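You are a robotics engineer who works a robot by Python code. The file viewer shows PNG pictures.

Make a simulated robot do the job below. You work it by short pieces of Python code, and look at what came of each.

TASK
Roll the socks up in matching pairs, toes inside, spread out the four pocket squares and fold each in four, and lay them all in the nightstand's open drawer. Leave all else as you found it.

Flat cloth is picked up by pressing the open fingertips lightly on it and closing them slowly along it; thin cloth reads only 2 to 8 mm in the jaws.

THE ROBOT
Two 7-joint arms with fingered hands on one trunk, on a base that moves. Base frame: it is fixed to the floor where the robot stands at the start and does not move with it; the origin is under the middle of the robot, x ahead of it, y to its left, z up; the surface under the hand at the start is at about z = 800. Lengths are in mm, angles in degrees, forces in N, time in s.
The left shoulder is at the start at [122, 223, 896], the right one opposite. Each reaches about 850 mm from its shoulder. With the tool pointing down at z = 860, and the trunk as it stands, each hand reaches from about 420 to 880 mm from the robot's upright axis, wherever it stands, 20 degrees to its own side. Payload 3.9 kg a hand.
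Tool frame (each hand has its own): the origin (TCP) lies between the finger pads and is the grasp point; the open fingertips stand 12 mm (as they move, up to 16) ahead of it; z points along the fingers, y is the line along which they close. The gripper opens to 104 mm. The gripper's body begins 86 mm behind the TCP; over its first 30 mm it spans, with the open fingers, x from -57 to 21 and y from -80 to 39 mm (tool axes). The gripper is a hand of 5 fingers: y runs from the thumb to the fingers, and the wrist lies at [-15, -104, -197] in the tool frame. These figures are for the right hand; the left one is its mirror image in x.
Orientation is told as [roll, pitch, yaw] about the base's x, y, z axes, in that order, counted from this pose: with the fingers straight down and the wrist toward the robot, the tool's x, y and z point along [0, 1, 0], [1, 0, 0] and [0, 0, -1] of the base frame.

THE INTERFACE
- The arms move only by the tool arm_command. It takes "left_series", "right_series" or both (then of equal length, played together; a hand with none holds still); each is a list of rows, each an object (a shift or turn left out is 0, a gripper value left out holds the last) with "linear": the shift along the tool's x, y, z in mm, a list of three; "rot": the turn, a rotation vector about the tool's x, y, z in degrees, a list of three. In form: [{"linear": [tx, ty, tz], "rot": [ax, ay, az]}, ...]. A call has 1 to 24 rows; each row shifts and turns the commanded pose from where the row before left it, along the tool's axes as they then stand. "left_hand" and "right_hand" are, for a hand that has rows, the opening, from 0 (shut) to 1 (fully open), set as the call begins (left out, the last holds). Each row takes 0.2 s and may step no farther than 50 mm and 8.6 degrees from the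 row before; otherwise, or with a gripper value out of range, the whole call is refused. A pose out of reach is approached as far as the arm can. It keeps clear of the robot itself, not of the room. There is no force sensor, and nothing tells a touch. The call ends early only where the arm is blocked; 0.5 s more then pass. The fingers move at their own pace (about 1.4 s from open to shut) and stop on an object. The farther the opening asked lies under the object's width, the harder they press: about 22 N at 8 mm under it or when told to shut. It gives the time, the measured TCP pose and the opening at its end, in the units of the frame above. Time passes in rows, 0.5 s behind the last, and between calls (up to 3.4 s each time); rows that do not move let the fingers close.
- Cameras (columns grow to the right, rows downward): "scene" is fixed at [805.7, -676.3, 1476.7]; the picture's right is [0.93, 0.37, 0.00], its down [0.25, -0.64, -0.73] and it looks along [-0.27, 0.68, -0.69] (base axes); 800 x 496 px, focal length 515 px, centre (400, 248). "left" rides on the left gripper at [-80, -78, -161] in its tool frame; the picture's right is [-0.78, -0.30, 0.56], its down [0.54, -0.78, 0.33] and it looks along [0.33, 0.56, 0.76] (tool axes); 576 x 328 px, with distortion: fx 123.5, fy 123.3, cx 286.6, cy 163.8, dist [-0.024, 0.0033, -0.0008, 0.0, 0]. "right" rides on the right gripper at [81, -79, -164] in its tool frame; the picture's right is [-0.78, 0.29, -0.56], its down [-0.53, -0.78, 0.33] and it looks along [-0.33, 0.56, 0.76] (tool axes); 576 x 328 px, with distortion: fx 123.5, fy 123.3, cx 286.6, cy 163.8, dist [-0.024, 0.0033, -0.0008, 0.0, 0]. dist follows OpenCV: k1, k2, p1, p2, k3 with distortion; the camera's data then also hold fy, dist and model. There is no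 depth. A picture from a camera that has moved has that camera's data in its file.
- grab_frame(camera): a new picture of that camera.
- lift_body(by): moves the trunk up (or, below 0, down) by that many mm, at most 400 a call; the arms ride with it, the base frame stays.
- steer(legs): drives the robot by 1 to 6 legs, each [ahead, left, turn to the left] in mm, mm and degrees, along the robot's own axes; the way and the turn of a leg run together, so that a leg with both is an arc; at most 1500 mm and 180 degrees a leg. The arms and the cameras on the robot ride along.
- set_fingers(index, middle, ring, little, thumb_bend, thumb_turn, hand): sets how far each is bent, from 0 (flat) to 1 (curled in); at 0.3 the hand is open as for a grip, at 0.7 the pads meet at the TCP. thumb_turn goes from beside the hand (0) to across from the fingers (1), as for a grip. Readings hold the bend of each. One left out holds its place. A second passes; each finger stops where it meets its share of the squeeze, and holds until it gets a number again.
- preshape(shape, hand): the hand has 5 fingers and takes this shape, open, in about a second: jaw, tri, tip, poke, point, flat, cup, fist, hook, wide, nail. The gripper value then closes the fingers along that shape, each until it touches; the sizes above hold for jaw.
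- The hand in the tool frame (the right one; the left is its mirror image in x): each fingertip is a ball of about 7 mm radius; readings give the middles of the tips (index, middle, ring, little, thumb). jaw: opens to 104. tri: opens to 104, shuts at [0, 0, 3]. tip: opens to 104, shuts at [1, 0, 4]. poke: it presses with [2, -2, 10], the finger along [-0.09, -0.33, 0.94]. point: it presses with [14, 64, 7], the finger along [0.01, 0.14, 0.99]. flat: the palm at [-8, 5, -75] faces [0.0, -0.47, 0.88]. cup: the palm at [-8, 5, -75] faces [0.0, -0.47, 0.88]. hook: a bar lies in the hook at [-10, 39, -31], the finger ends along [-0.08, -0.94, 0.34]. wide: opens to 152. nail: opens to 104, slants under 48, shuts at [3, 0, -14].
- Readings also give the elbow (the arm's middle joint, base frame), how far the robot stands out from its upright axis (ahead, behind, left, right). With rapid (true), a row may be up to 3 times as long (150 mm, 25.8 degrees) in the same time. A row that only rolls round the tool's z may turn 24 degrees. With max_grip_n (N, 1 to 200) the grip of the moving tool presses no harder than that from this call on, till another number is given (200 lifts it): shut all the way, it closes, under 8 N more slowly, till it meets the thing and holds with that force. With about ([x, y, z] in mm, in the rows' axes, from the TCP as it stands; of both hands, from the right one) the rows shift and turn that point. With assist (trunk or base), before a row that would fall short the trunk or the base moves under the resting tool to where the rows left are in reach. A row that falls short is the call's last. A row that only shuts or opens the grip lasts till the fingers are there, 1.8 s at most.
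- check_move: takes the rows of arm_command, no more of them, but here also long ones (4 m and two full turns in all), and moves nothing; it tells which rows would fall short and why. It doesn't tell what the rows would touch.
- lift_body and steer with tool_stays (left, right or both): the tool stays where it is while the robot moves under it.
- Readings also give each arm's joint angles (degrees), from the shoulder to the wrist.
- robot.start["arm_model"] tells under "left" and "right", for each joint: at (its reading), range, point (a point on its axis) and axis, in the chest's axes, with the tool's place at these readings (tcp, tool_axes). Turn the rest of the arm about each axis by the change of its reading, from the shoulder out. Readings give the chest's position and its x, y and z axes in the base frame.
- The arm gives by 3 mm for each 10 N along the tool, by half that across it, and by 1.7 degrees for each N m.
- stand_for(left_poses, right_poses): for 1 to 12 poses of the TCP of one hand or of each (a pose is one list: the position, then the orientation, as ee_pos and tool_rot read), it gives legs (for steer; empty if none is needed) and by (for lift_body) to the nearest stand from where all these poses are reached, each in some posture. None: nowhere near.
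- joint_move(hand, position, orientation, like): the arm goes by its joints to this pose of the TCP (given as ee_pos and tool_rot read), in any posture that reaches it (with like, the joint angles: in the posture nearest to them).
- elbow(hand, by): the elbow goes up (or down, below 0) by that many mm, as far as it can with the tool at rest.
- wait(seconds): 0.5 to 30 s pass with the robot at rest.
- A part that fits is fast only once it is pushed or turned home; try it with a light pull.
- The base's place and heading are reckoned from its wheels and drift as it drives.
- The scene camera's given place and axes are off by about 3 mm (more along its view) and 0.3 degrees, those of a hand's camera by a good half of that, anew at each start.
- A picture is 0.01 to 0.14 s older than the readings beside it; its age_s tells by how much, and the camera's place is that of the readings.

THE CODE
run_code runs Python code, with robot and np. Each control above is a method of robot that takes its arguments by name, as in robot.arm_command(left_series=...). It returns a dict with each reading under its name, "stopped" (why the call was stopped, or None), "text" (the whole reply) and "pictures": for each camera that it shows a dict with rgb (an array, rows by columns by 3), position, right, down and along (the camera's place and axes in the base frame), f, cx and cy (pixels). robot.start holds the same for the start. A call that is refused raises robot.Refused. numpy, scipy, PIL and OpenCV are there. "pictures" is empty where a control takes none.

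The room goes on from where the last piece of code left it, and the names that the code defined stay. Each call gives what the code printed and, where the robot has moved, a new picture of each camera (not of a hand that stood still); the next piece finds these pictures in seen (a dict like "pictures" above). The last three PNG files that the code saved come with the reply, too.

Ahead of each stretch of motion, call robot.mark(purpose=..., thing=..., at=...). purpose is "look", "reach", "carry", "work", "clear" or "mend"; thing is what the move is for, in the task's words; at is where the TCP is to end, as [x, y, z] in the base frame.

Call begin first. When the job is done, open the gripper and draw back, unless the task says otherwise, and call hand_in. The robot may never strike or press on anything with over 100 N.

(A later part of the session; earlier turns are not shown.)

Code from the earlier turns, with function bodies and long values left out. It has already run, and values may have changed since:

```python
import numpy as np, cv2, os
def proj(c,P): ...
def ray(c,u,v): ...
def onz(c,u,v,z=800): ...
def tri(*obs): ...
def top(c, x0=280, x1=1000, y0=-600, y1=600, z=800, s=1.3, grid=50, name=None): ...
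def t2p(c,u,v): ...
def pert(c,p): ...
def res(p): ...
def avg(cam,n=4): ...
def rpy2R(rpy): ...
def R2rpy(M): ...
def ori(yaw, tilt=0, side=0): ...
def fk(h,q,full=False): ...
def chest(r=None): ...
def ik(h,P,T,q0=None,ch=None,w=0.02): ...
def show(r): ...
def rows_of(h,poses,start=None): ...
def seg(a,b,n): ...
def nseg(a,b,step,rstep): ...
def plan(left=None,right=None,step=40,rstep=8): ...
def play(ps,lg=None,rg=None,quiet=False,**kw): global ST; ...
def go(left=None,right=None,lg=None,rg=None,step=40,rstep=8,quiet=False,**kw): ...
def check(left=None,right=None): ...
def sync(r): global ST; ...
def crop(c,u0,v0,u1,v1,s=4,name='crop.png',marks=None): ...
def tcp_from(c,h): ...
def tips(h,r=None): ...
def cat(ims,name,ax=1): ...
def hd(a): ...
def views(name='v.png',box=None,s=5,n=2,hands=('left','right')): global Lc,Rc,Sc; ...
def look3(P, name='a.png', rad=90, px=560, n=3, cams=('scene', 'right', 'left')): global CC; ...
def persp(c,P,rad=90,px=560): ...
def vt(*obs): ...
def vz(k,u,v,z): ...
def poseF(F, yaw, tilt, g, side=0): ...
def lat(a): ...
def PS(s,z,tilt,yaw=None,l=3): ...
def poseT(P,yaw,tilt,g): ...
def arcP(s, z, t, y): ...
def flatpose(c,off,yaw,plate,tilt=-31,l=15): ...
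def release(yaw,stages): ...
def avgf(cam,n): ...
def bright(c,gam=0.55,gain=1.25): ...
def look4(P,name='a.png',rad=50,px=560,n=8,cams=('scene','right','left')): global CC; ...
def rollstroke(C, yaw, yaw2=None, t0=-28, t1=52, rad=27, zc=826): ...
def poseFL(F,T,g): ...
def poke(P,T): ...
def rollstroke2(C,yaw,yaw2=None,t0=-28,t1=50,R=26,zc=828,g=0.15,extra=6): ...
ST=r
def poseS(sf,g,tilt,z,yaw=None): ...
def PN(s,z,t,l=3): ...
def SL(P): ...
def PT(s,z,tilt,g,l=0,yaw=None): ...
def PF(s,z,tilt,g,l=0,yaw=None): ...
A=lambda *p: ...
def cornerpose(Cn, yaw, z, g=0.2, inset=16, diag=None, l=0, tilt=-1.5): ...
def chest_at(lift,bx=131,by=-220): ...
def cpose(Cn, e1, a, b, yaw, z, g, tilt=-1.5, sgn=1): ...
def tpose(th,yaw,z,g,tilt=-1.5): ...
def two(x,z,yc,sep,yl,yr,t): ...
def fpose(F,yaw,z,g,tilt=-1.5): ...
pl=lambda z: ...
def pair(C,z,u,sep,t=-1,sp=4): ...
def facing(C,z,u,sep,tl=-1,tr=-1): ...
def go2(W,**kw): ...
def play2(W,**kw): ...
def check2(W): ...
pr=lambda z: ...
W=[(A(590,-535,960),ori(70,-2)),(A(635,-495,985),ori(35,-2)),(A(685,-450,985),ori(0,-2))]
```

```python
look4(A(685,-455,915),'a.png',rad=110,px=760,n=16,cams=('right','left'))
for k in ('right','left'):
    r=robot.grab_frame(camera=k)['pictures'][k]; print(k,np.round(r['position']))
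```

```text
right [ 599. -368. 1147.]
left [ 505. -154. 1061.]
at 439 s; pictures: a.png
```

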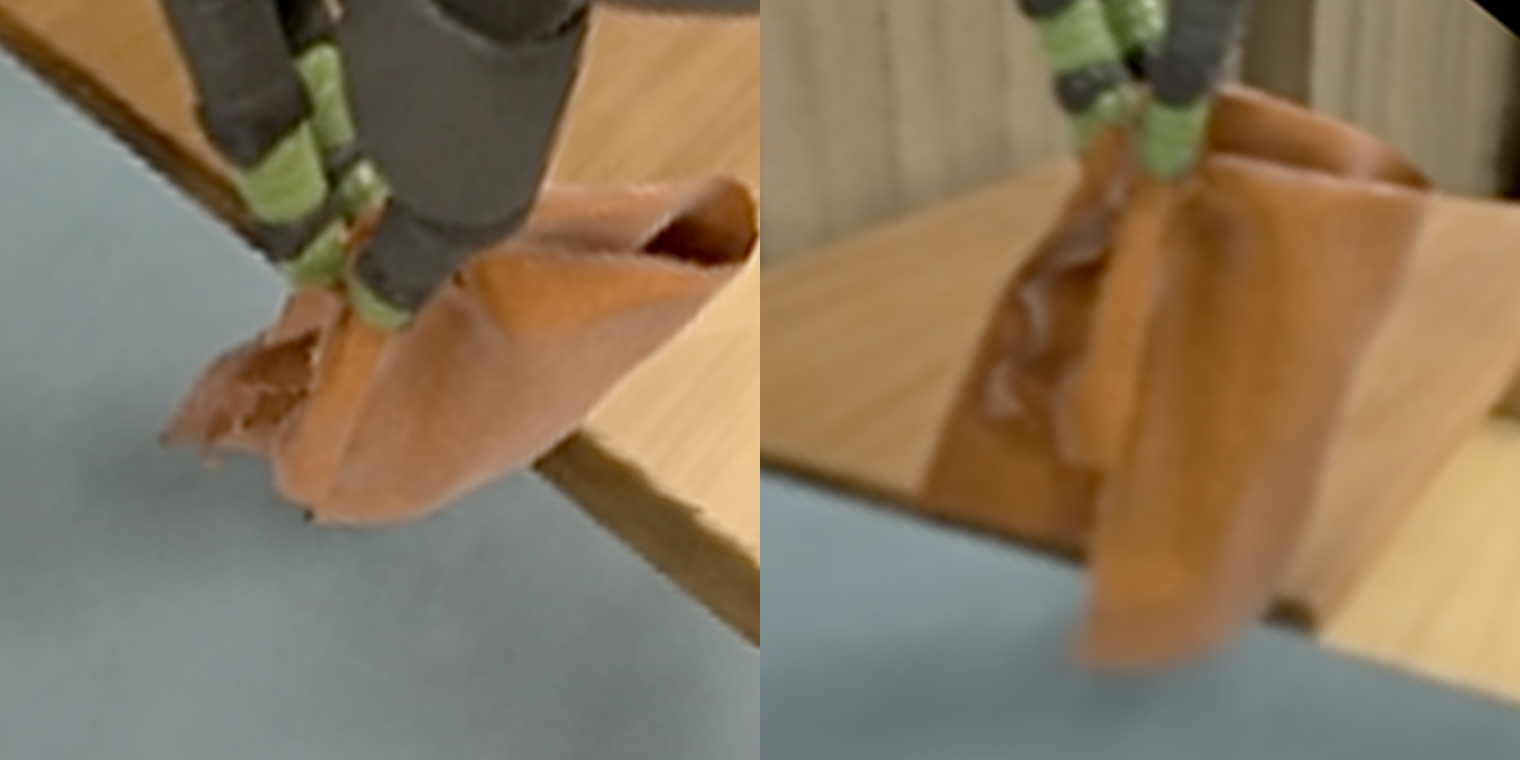

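```python
for nm,a,b in [('near corner',(310,515),(1075,660)),('far corner',(163,440),(920,497)),('short',(278,483),(1062,458)),('loop',(755,235),(1430,190)),('x',(210,462),(992,412)),('near crease',(480,255),(1215,158))]:
    print(nm,vt(('right',)+a,('left',)+b))
```

```text
near corner (array([ 694. , -429.4,  830.9]), [1.3, 1.3])
far corner (array([ 726.5, -402.6,  889.6]), [0.9, 0.9])
short (array([ 685.2, -414.4,  906.9]), [0.1, 0.1])
loop (array([ 629.7, -534.1,  961.1]), [0.0, 0.0])
x (array([ 697.8, -402.5,  921.9]), [0.5, 0.5])
near crease (array([ 668.5, -469.2,  979.1]), [1.0, 1.0])
at 439 s; pictures: none, as the robot has not moved
```

```python
robot.mark(purpose='mend',thing='orange pocket square',at=[572,-350,826])
W=[(A(682,-447,945),ori(0,-3)),(A(640,-410,905),ori(0,-7)),(A(597,-372,855),ori(0,-12)),(A(572,-350,826),ori(0,-15))]
print(check(right=W)['text'][:60])
go(right=W,step=16)
look4(A(620,-370,810),'a.png',rad=120,px=520,n=6)
```

```text
every row is in reach
right fingertips at the last pose, as now bent (base frame): [[578.0, -341.0, 823.0], [578.0, -359.0, 823.0], [572.0, -376.0, 826.0], [570.0, -391.0, 839.0], [564.0, -348.0, 821.0]]
every row is in reach
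right fingertips at the last pose, as 
t 442.4 stopped None
left [609.3, -190.3, 899.3] [0.0, 0.1, -64.9] w 31.4 err [-0.7 -0.3 -0.7] bend [0.58, 0.58, 0.58, 0.58, 0.58, 1.0] q [97, 37, -91, 105, 88, -52, 4]
right [571.5, -348.2, 827.5] [0.1, -14.9, -0.2] w 0.0 err [-0.5  1.8  1.5] bend [0.69, 0.7, 0.71, 0.72, 0.7, 1.0] q [62, 45, -78, 134, 12, -90, 82]
at 442 s; pictures: scene, right, a.png
```

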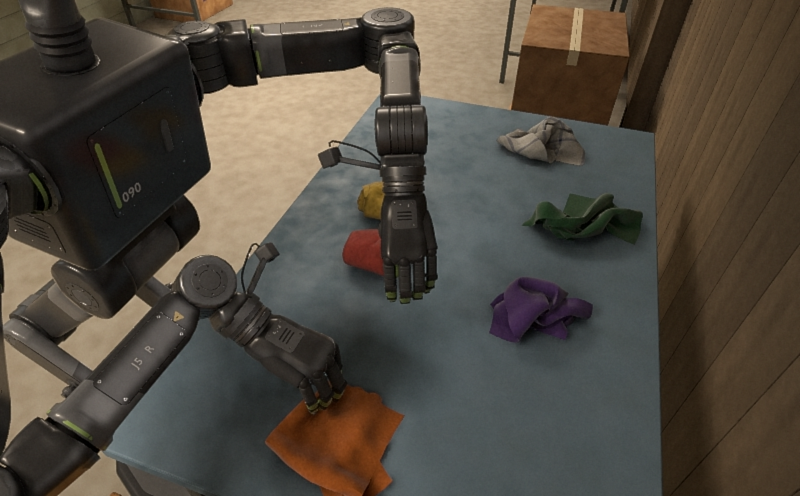

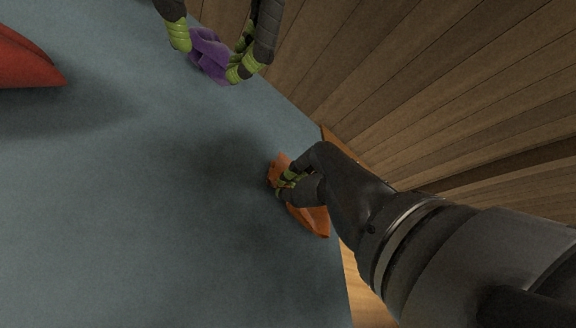

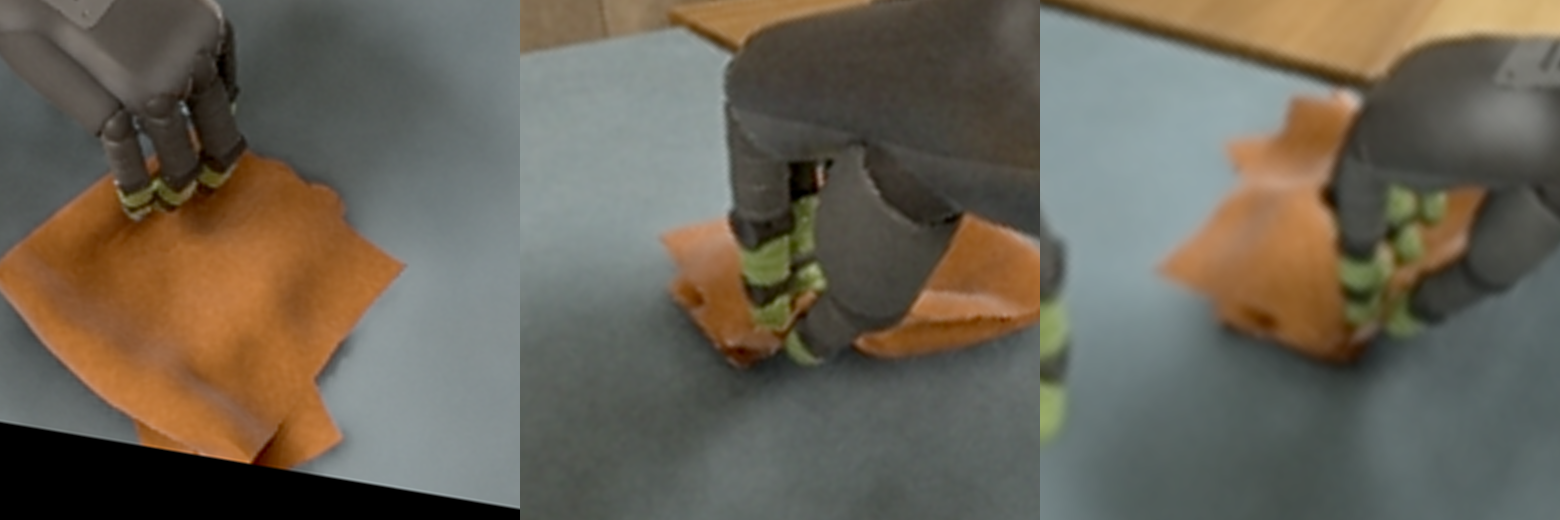

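```python
robot.mark(purpose='clear',thing='orange pocket square',at=[560,-480,930])
P0=A(572,-350,826)
rows=[(P0+A(0,0,dz),ori(0,-15)) for dz in (1,3,8,18,32)]+[(A(570,-365,885),ori(0,-10)),(A(567,-400,910),ori(0,-5)),(A(563,-440,925),ori(0,-2)),(A(560,-480,930),ori(0,-1))]
play(dict(right=rows),rg=.3)
c=bright(avgf('scene',6))
top(c,480,780,-540,-260,z=804,s=3,grid=20,name='b.png')
look4(A(630,-380,810),'a.png',rad=130,px=520,n=6)
```

```text
t 444.7 stopped None
left [609.4, -190.9, 899.3] [0.0, 0.1, -64.9] w 31.4 err [-0.6 -0.9 -0.7] bend [0.58, 0.58, 0.58, 0.58, 0.58, 1.0] q [97, 37, -91, 104, 88, -52, 4]
right [559.7, -479.4, 930.9] [0.3, -0.9, 0.0] w 30.7 err [-0.3  0.6  0.9] bend [0.58, 0.58, 0.58, 0.58, 0.58, 1.0] q [73, 70, -58, 134, 59, -84, 60]
at 445 s; pictures: scene, right, b.png, a.png
```

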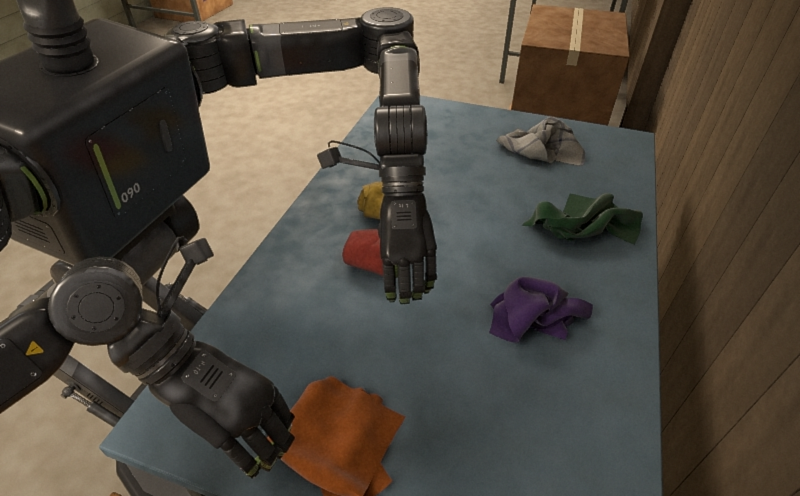

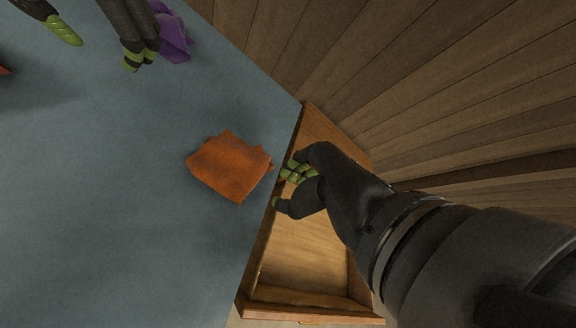

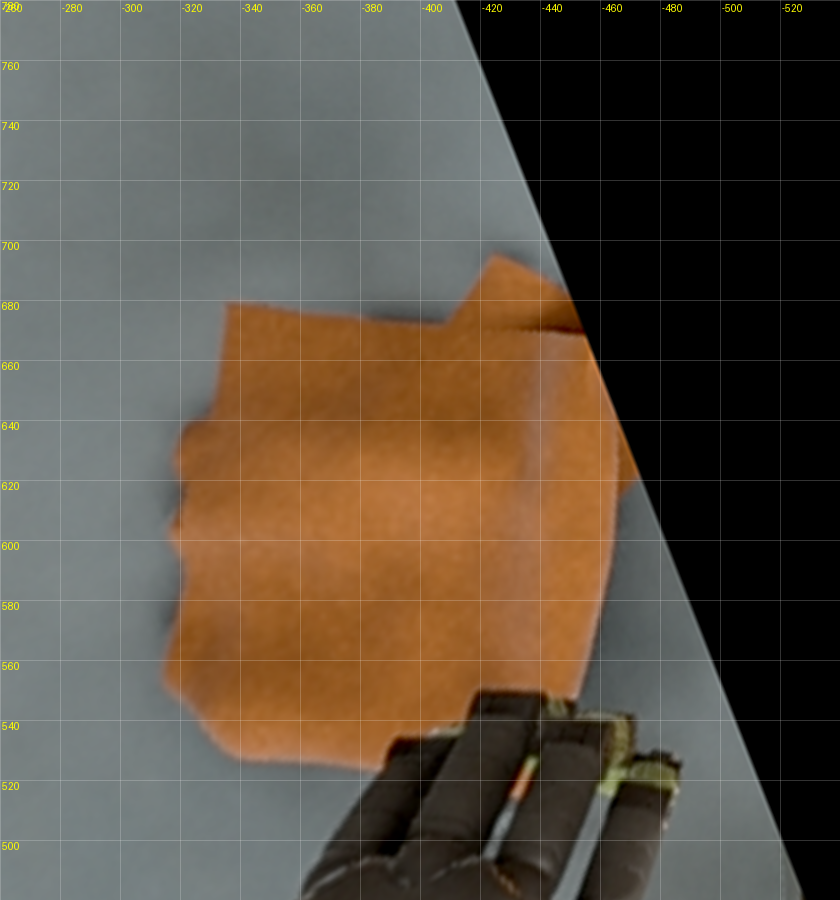

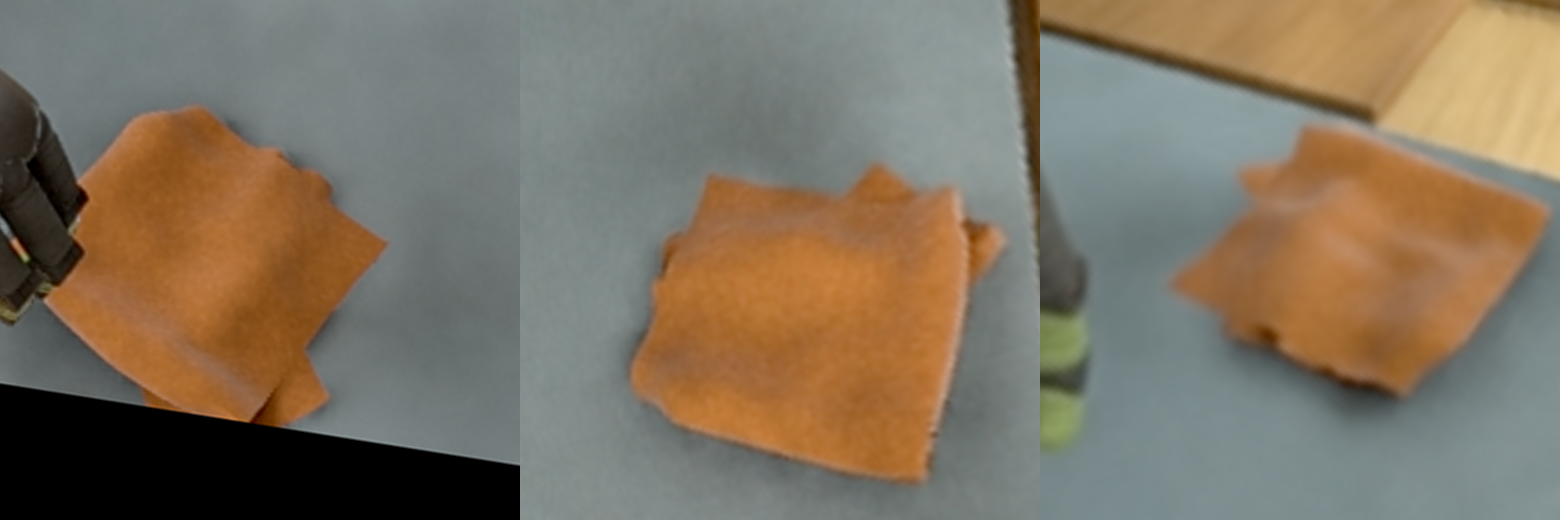

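```python
c=bright(avgf('right',12))
top(c,490,720,-510,-290,z=808,s=3.5,grid=20,name='b.png')
c2=bright(avgf('left',12))
top(c2,490,720,-510,-290,z=808,s=3.5,grid=20,name='c.png')
W=[(A(555,-450,925),ori(50)),(A(548,-410,905),ori(110)),(A(540,-365,870),ori(165)),(A(538,-352,811),ori(175))]
r=check(right=W)
for y in (150,165,175): print(y,ik('right',A(538,-352,811),ori(y)))
```

```text
every row is in reach
right fingertips at the last pose, as now bent (base frame): [[514.0, -354.0, 808.0], [516.0, -338.0, 808.0], [517.0, -322.0, 812.0], [516.0, -306.0, 824.0], [562.0, -353.0, 809.0]]
150 (array([  67.,   32.,  -63.,   89.,  103., -104.,  -94.]), 0.0, 0.0, array([ 424., -604.,  969.]))
165 (array([  72.,   30.,  -70.,   86.,  104., -109., -106.]), 0.0, 0.0, array([ 440., -589.,  986.]))
175 (array([  75.,   28.,  -75.,   85.,  105., -111., -114.]), 0.0, 0.0, array([ 450., -579.,  998.]))
at 445 s; pictures: scene, b.png, c.png
```

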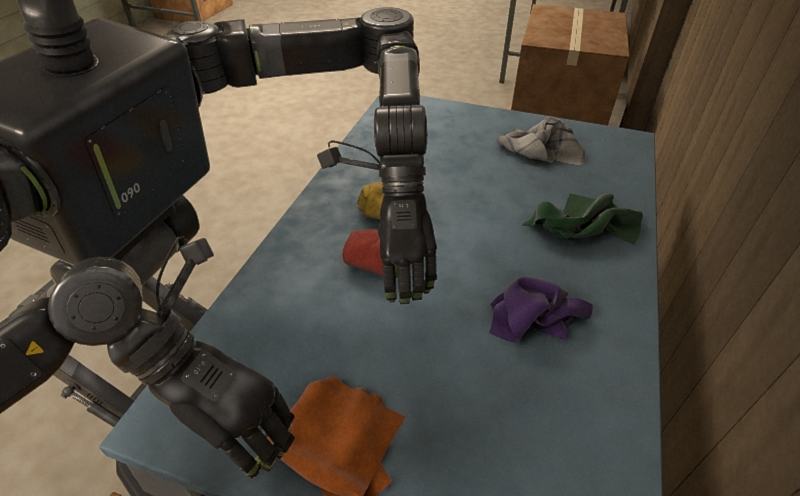

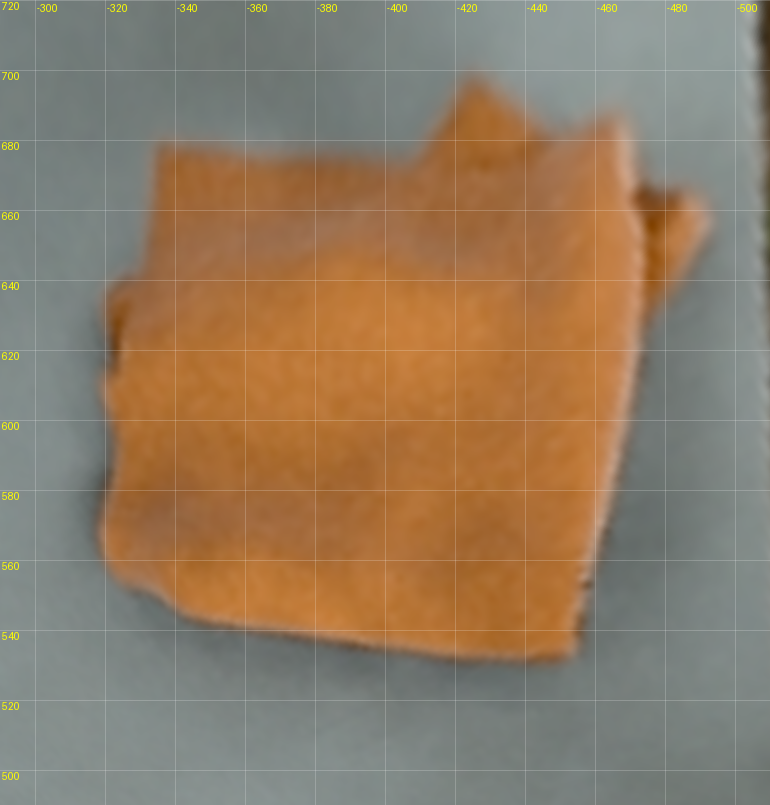

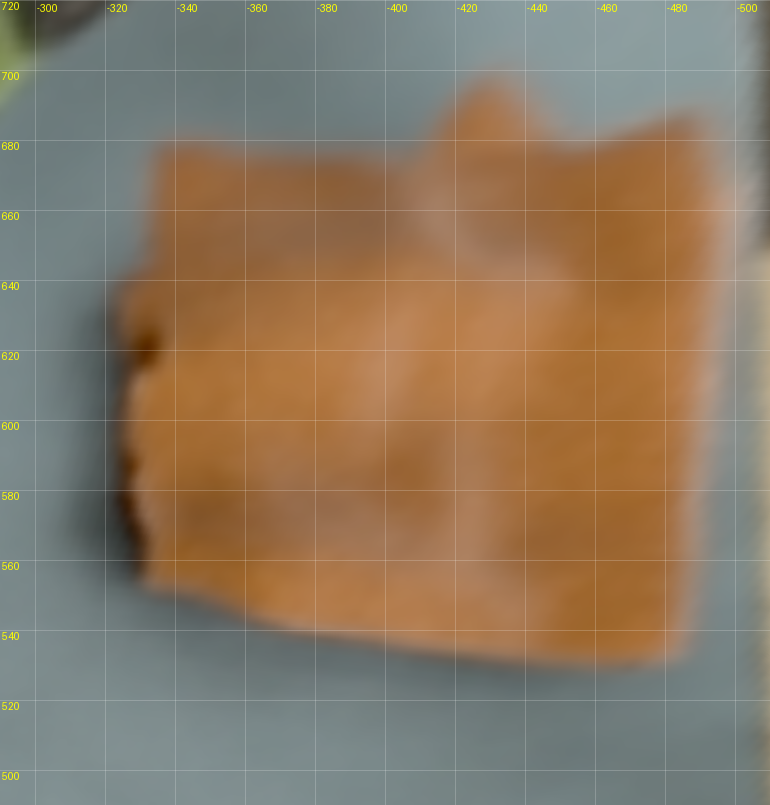

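```python
robot.mark(purpose='mend',thing='orange pocket square',at=[545,-346,811])
T=ori(165,-1)
W=[(A(555,-445,920),ori(55)),(A(550,-400,900),ori(115)),(A(545,-352,860),T),(A(544,-346,835),T),(A(545,-346,811.5),T)]
go(right=W,rg=.28,step=[40,40,40,20,8])
P=A(545,-346,811.5)
play(dict(right=[(P,T)]*5),rg=0,max_grip_n=7,quiet=True)
play(dict(right=[(P+A(0,0,dz),T) for dz in (4,8,14,22,32,42)]))
look4(A(570,-350,825),'a.png',rad=90,px=520,n=6)
```

```text
t 450.9 stopped None
left [609.1, -190.0, 899.4] [0.0, 0.1, -64.9] w 31.4 err [-0.9  0.  -0.6] bend [0.58, 0.58, 0.58, 0.58, 0.58, 1.0] q [97, 37, -91, 105, 88, -52, 4]
right [545.4, -343.7, 814.2] [0.0, -0.8, 165.0] w 29.7 err [0.4 2.3 2.7] bend [0.59, 0.59, 0.59, 0.59, 0.59, 1.0] q [82, 30, -84, 84, 114, -100, -109]
t 454.8 stopped None
left [609.4, -190.0, 899.2] [0.0, 0.1, -64.9] w 31.4 err [-0.6  0.  -0.8] bend [0.58, 0.58, 0.58, 0.58, 0.58, 1.0] q [97, 37, -91, 105, 88, -52, 4]
right [545.5, -343.9, 855.0] [0.0, -0.9, 165.0] w 0.0 err [0.5 2.1 1.5] bend [0.66, 0.71, 0.71, 0.72, 0.7, 1.0] q [85, 30, -82, 85, 116, -104, -106]
at 455 s; pictures: scene, right, a.png
```

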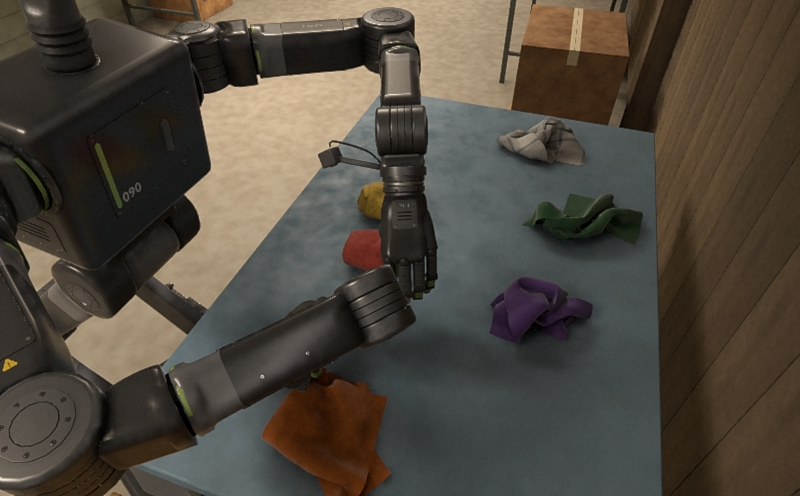

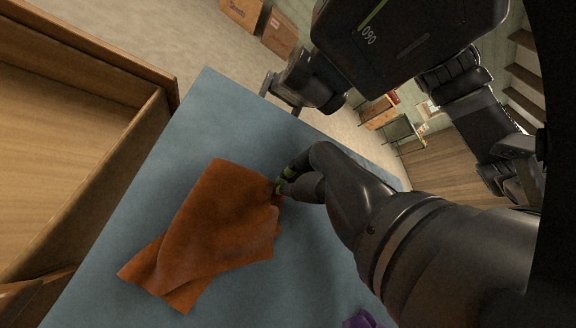

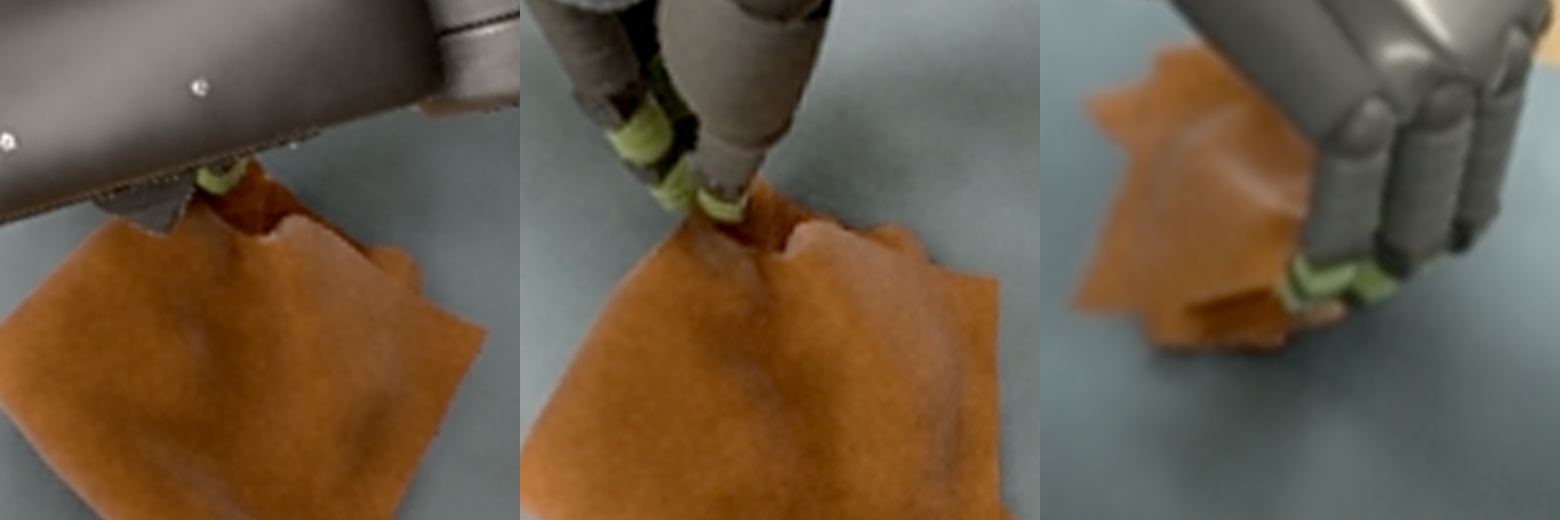

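```python
robot.mark(purpose='mend',thing='orange pocket square',at=[560,-430,930])
W=[(A(550,-375,895),ori(140,-1)),(A(560,-430,930),ori(95,-1))]
go(right=W,step=16)
look4(A(590,-390,840),'a.png',rad=130,px=520,n=6)
```

```text
t 457.2 stopped None
left [609.0, -191.1, 899.5] [0.0, 0.1, -64.9] w 31.4 err [-1.  -1.1 -0.5] bend [0.58, 0.58, 0.58, 0.58, 0.58, 1.0] q [97, 37, -91, 105, 88, -52, 4]
right [559.4, -429.6, 932.1] [-0.2, -1.4, 95.0] w 0.0 err [-0.6  0.4  2.1] bend [0.66, 0.71, 0.71, 0.72, 0.32, 1.0] q [90, 61, -77, 103, 120, -75, -55]
at 458 s; pictures: scene, right, a.png
```

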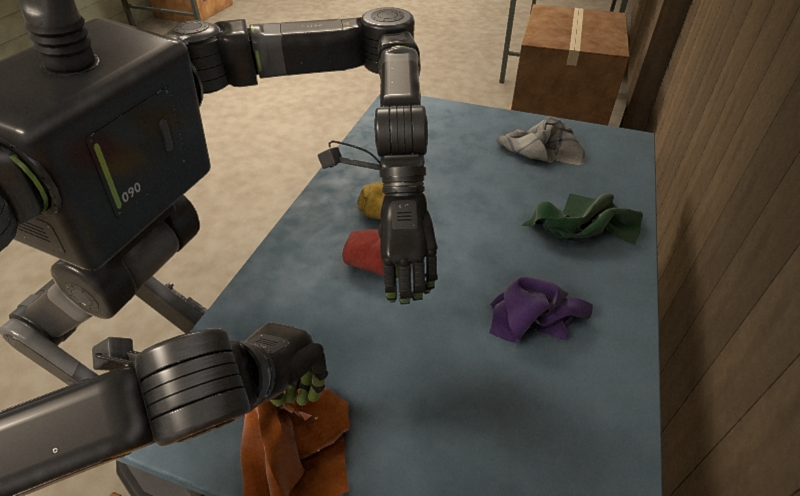

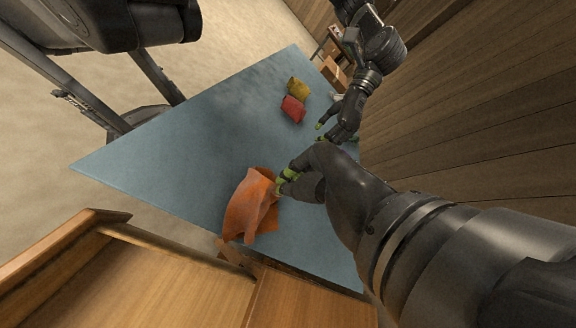

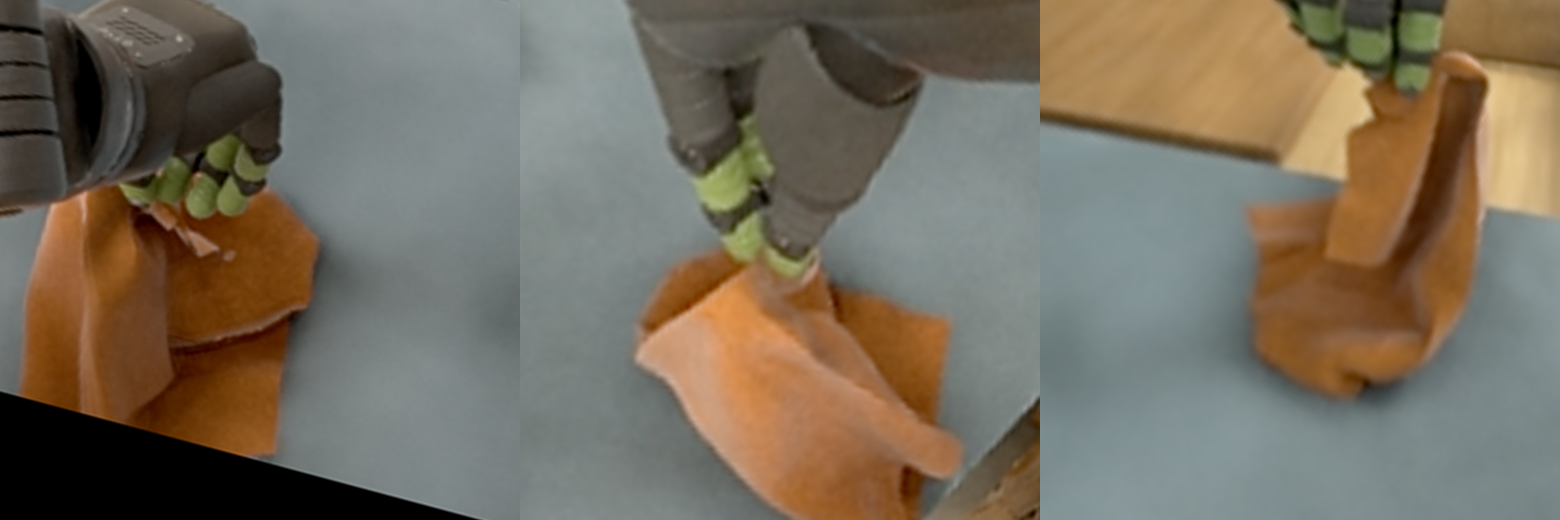

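```python
look4(A(575,-420,850),'a.png',rad=110,px=660,n=12)
c=bright(avgf('scene',6))
top(c,480,720,-520,-300,z=804,s=3.5,grid=20,name='b.png')
print(ST['right_bend'], robot.grab_frame(camera='right').get('right_bend'))
```

```text
[0.66, 0.71, 0.71, 0.72, 0.32, 1.0] None
at 458 s; pictures: a.png, b.png
```

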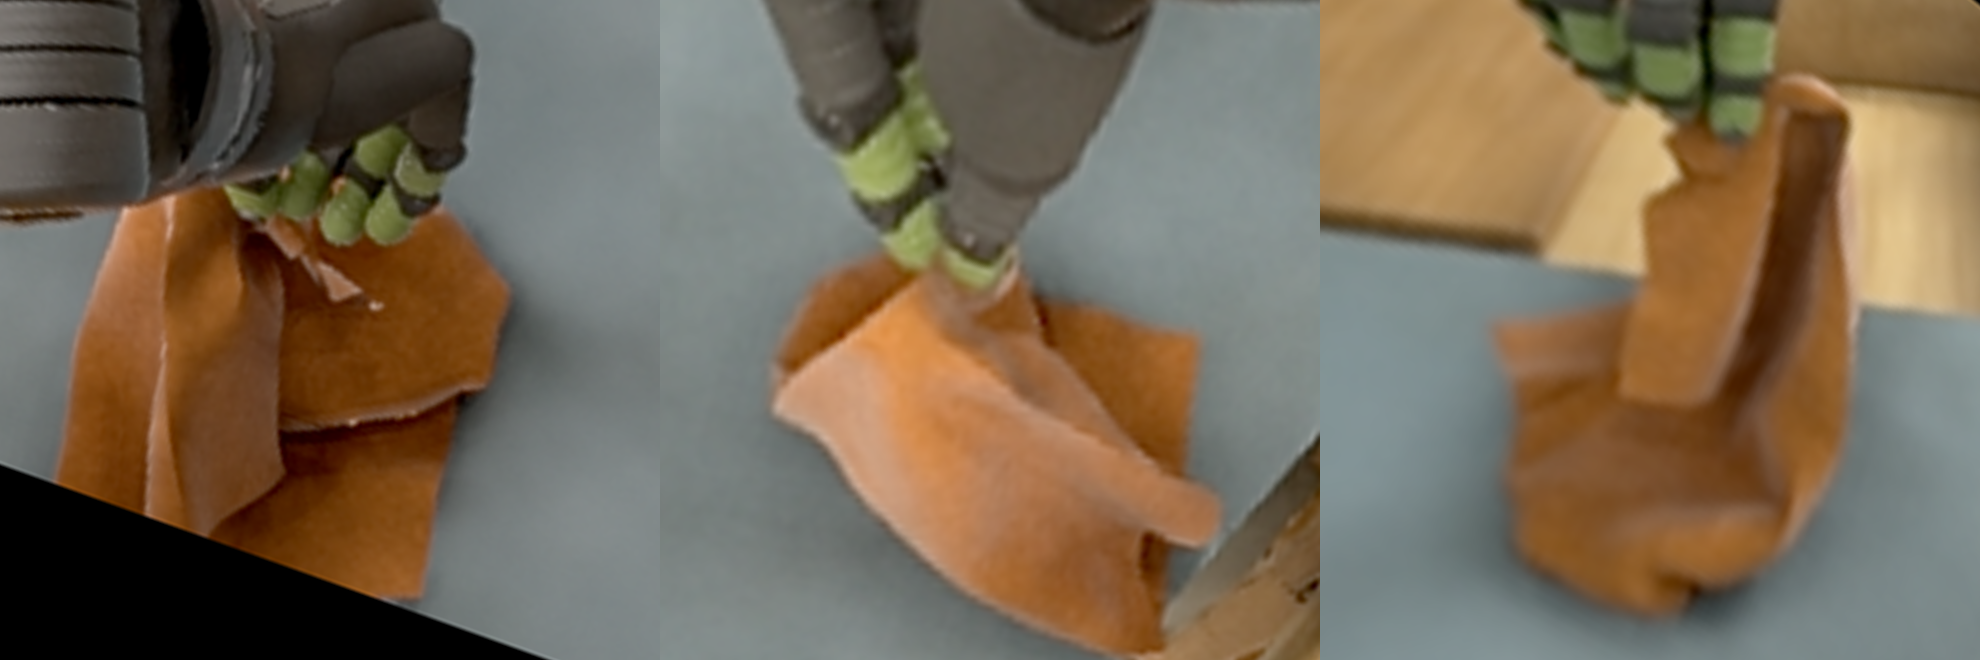

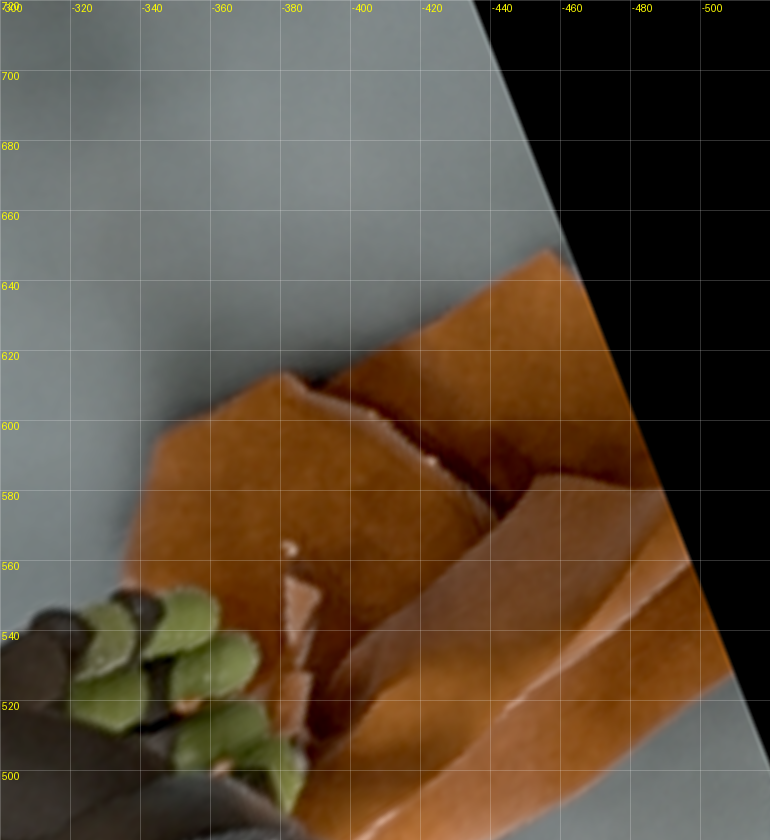

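```python
robot.mark(purpose='mend',thing='orange pocket square',at=[690,-370,1110])
W=[(A(590,-410,1000),ori(70,-1)),(A(640,-385,1070),ori(40,-3)),(A(690,-370,1110),ori(10,-8))]
r=check(right=W)
go(right=W,step=25)
robot.wait(seconds=0.6)
look4(A(690,-370,970),'a.png',rad=190,px=640,n=8)
```

```text
every row is in reach
right fingertips at the last pose, as now bent (base frame): [[697.0, -361.0, 1108.0], [693.0, -380.0, 1108.0], [694.0, -396.0, 1110.0], [696.0, -412.0, 1123.0], [685.0, -370.0, 1107.0]]
t 461.3 stopped None
left [609.2, -190.6, 899.3] [0.0, 0.1, -64.9] w 31.4 err [-0.8 -0.6 -0.7] bend [0.58, 0.58, 0.58, 0.58, 0.58, 1.0] q [97, 37, -91, 105, 88, -52, 4]
right [689.8, -369.1, 1111.7] [0.2, -8.2, 9.7] w 0.0 err [-0.2  0.9  1.7] bend [0.66, 0.71, 0.71, 0.72, 0.32, 1.0] q [118, 42, -84, 100, 76, -77, 50]
at 464 s; pictures: scene, right, a.png
```

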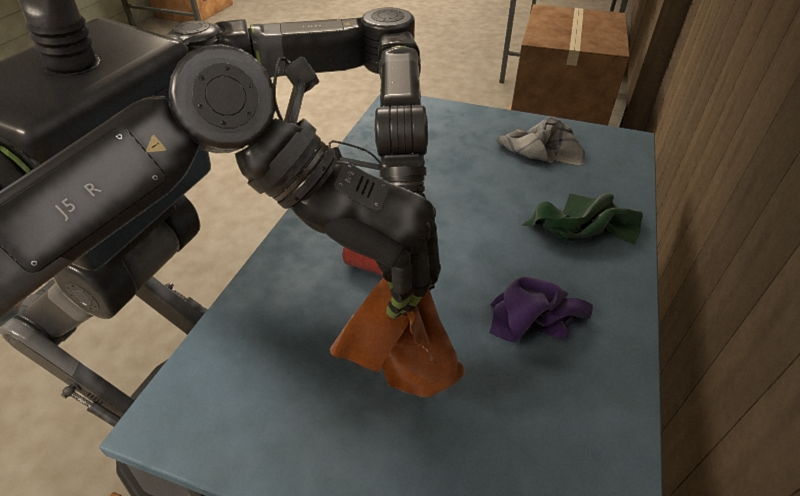

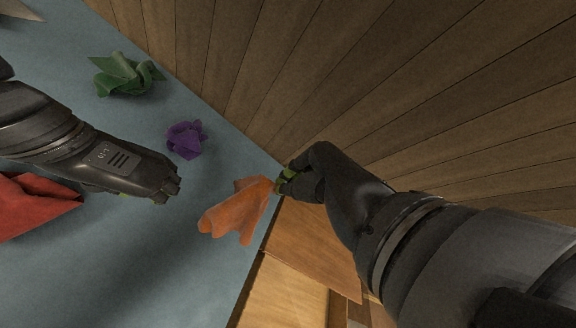

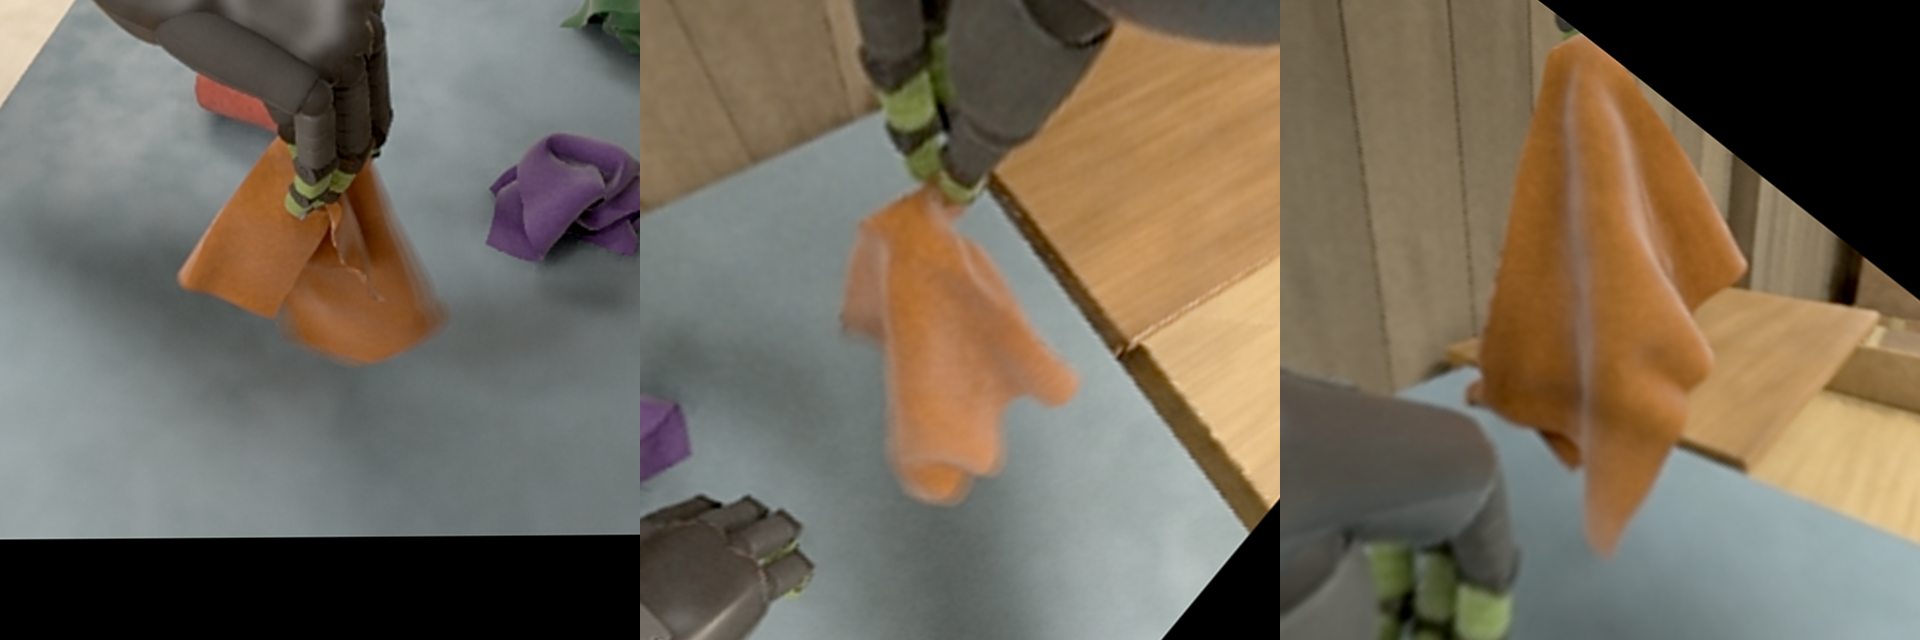

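```python
look4(A(690,-370,970),'a.png',rad=170,px=660,n=8)
```

```text
at 464 s; pictures: a.png
```

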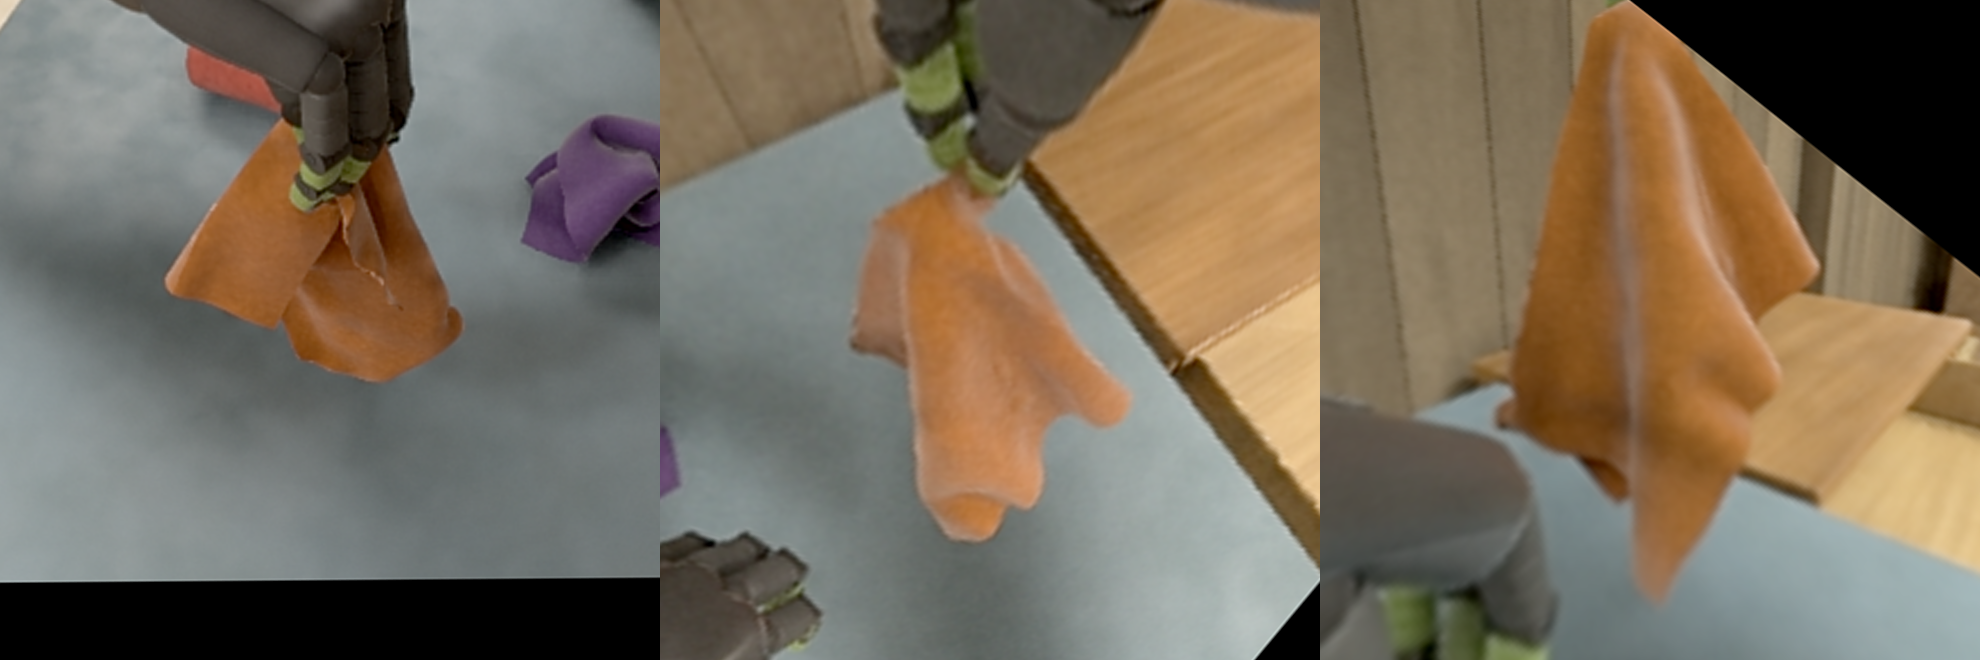

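```python
robot.mark(purpose='mend',thing='orange pocket square',at=[895,-385,865])
W=[(A(700,-370,1075),ori(8,-10)),(A(760,-375,1010),ori(5,-16)),(A(830,-380,935),ori(3,-22)),(A(895,-385,865),ori(0,-28))]
r=check(right=W)
go(right=W,step=24)
look4(A(750,-360,820),'a.png',rad=170,px=640,n=6)
```

```text
every row is in reach
right fingertips at the last pose, as now bent (base frame): [[904.0, -377.0, 866.0], [897.0, -395.0, 863.0], [895.0, -411.0, 866.0], [890.0, -427.0, 878.0], [892.0, -384.0, 861.0]]
t 467.7 stopped None
left [609.1, -190.2, 899.5] [0.0, 0.1, -64.9] w 31.4 err [-0.9 -0.2 -0.5] bend [0.58, 0.58, 0.58, 0.58, 0.58, 1.0] q [97, 37, -91, 105, 88, -52, 4]
right [895.2, -384.0, 866.8] [0.0, -28.1, 0.1] w 0.0 err [0.2 1.  1.8] bend [0.66, 0.71, 0.71, 0.72, 0.32, 1.0] q [87, 27, -93, 66, 22, -40, 76]
at 468 s; pictures: scene, right, a.png
```

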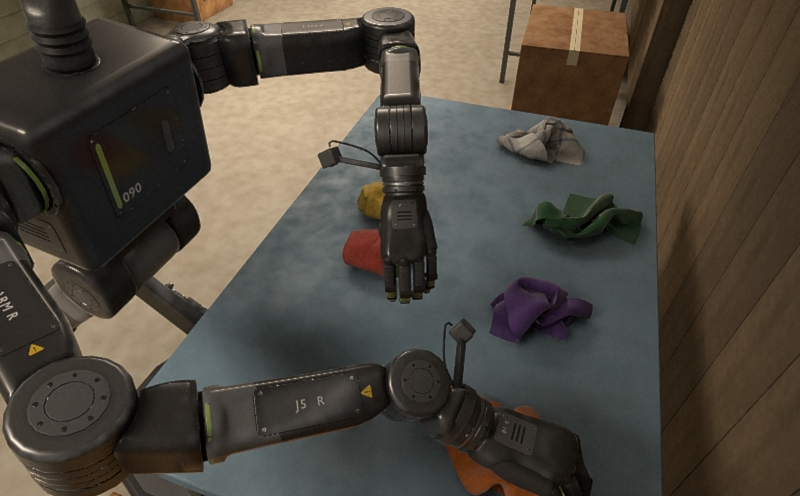

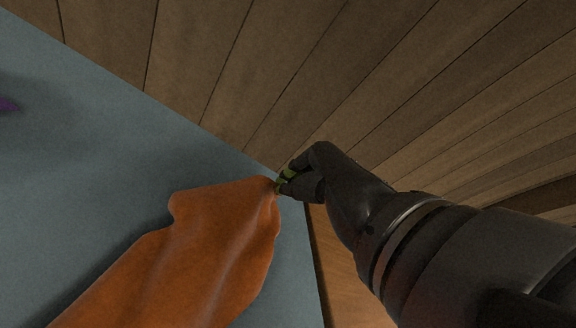

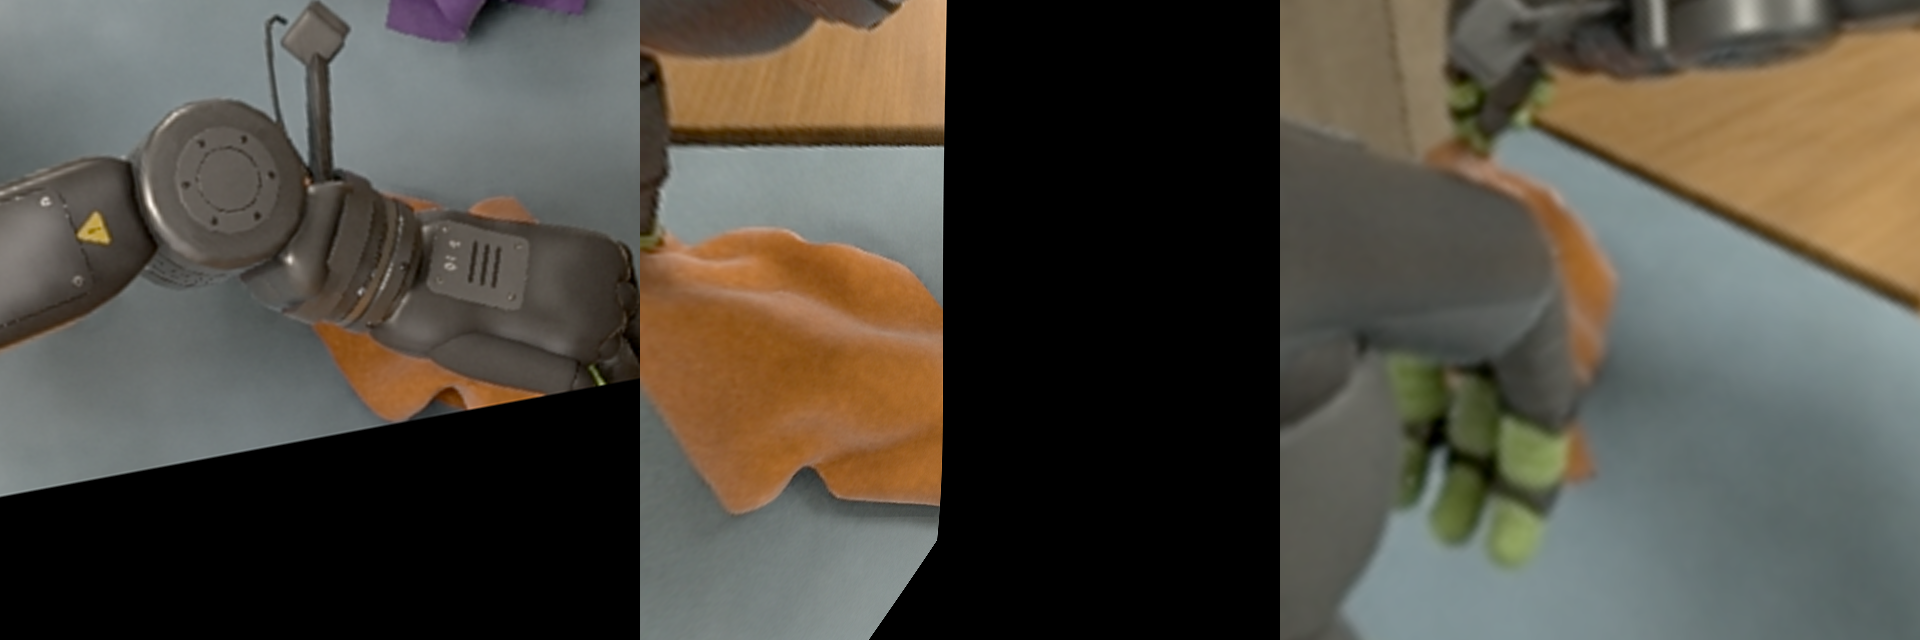

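```python
robot.mark(purpose='clear',thing='orange pocket square',at=[580,-490,930])
P0=A(895,-385,865)
rows=[(P0+A(dx,0,dz),ori(0,-28)) for dx,dz in ((6,-8),(10,-12),(12,-10),(12,0),(10,18),(0,45))]
play(dict(right=rows),rg=.5,quiet=True)
go(right=[(A(800,-420,950),ori(0,-18)),(A(680,-460,950),ori(0,-8)),(A(580,-490,930),ori(0,-1))],rg=.58)
c=bright(avgf('scene',6))
top(c,540,940,-520,-160,z=804,s=2.4,grid=20,name='b.png')
look4(A(750,-350,810),'a.png',rad=190,px=640,n=6)
```

```text
t 472.0 stopped None
left [609.4, -191.0, 899.2] [0.0, 0.1, -64.9] w 31.4 err [-0.6 -1.  -0.8] bend [0.58, 0.58, 0.58, 0.58, 0.58, 1.0] q [97, 37, -91, 104, 88, -52, 4]
right [579.7, -489.4, 930.4] [0.1, -1.3, -0.3] w 58.7 err [-0.3  0.6  0.4] bend [0.47, 0.47, 0.47, 0.47, 0.48, 1.0] q [105, 72, -94, 129, 61, -72, 63]
at 472 s; pictures: scene, right, b.png, a.png
```

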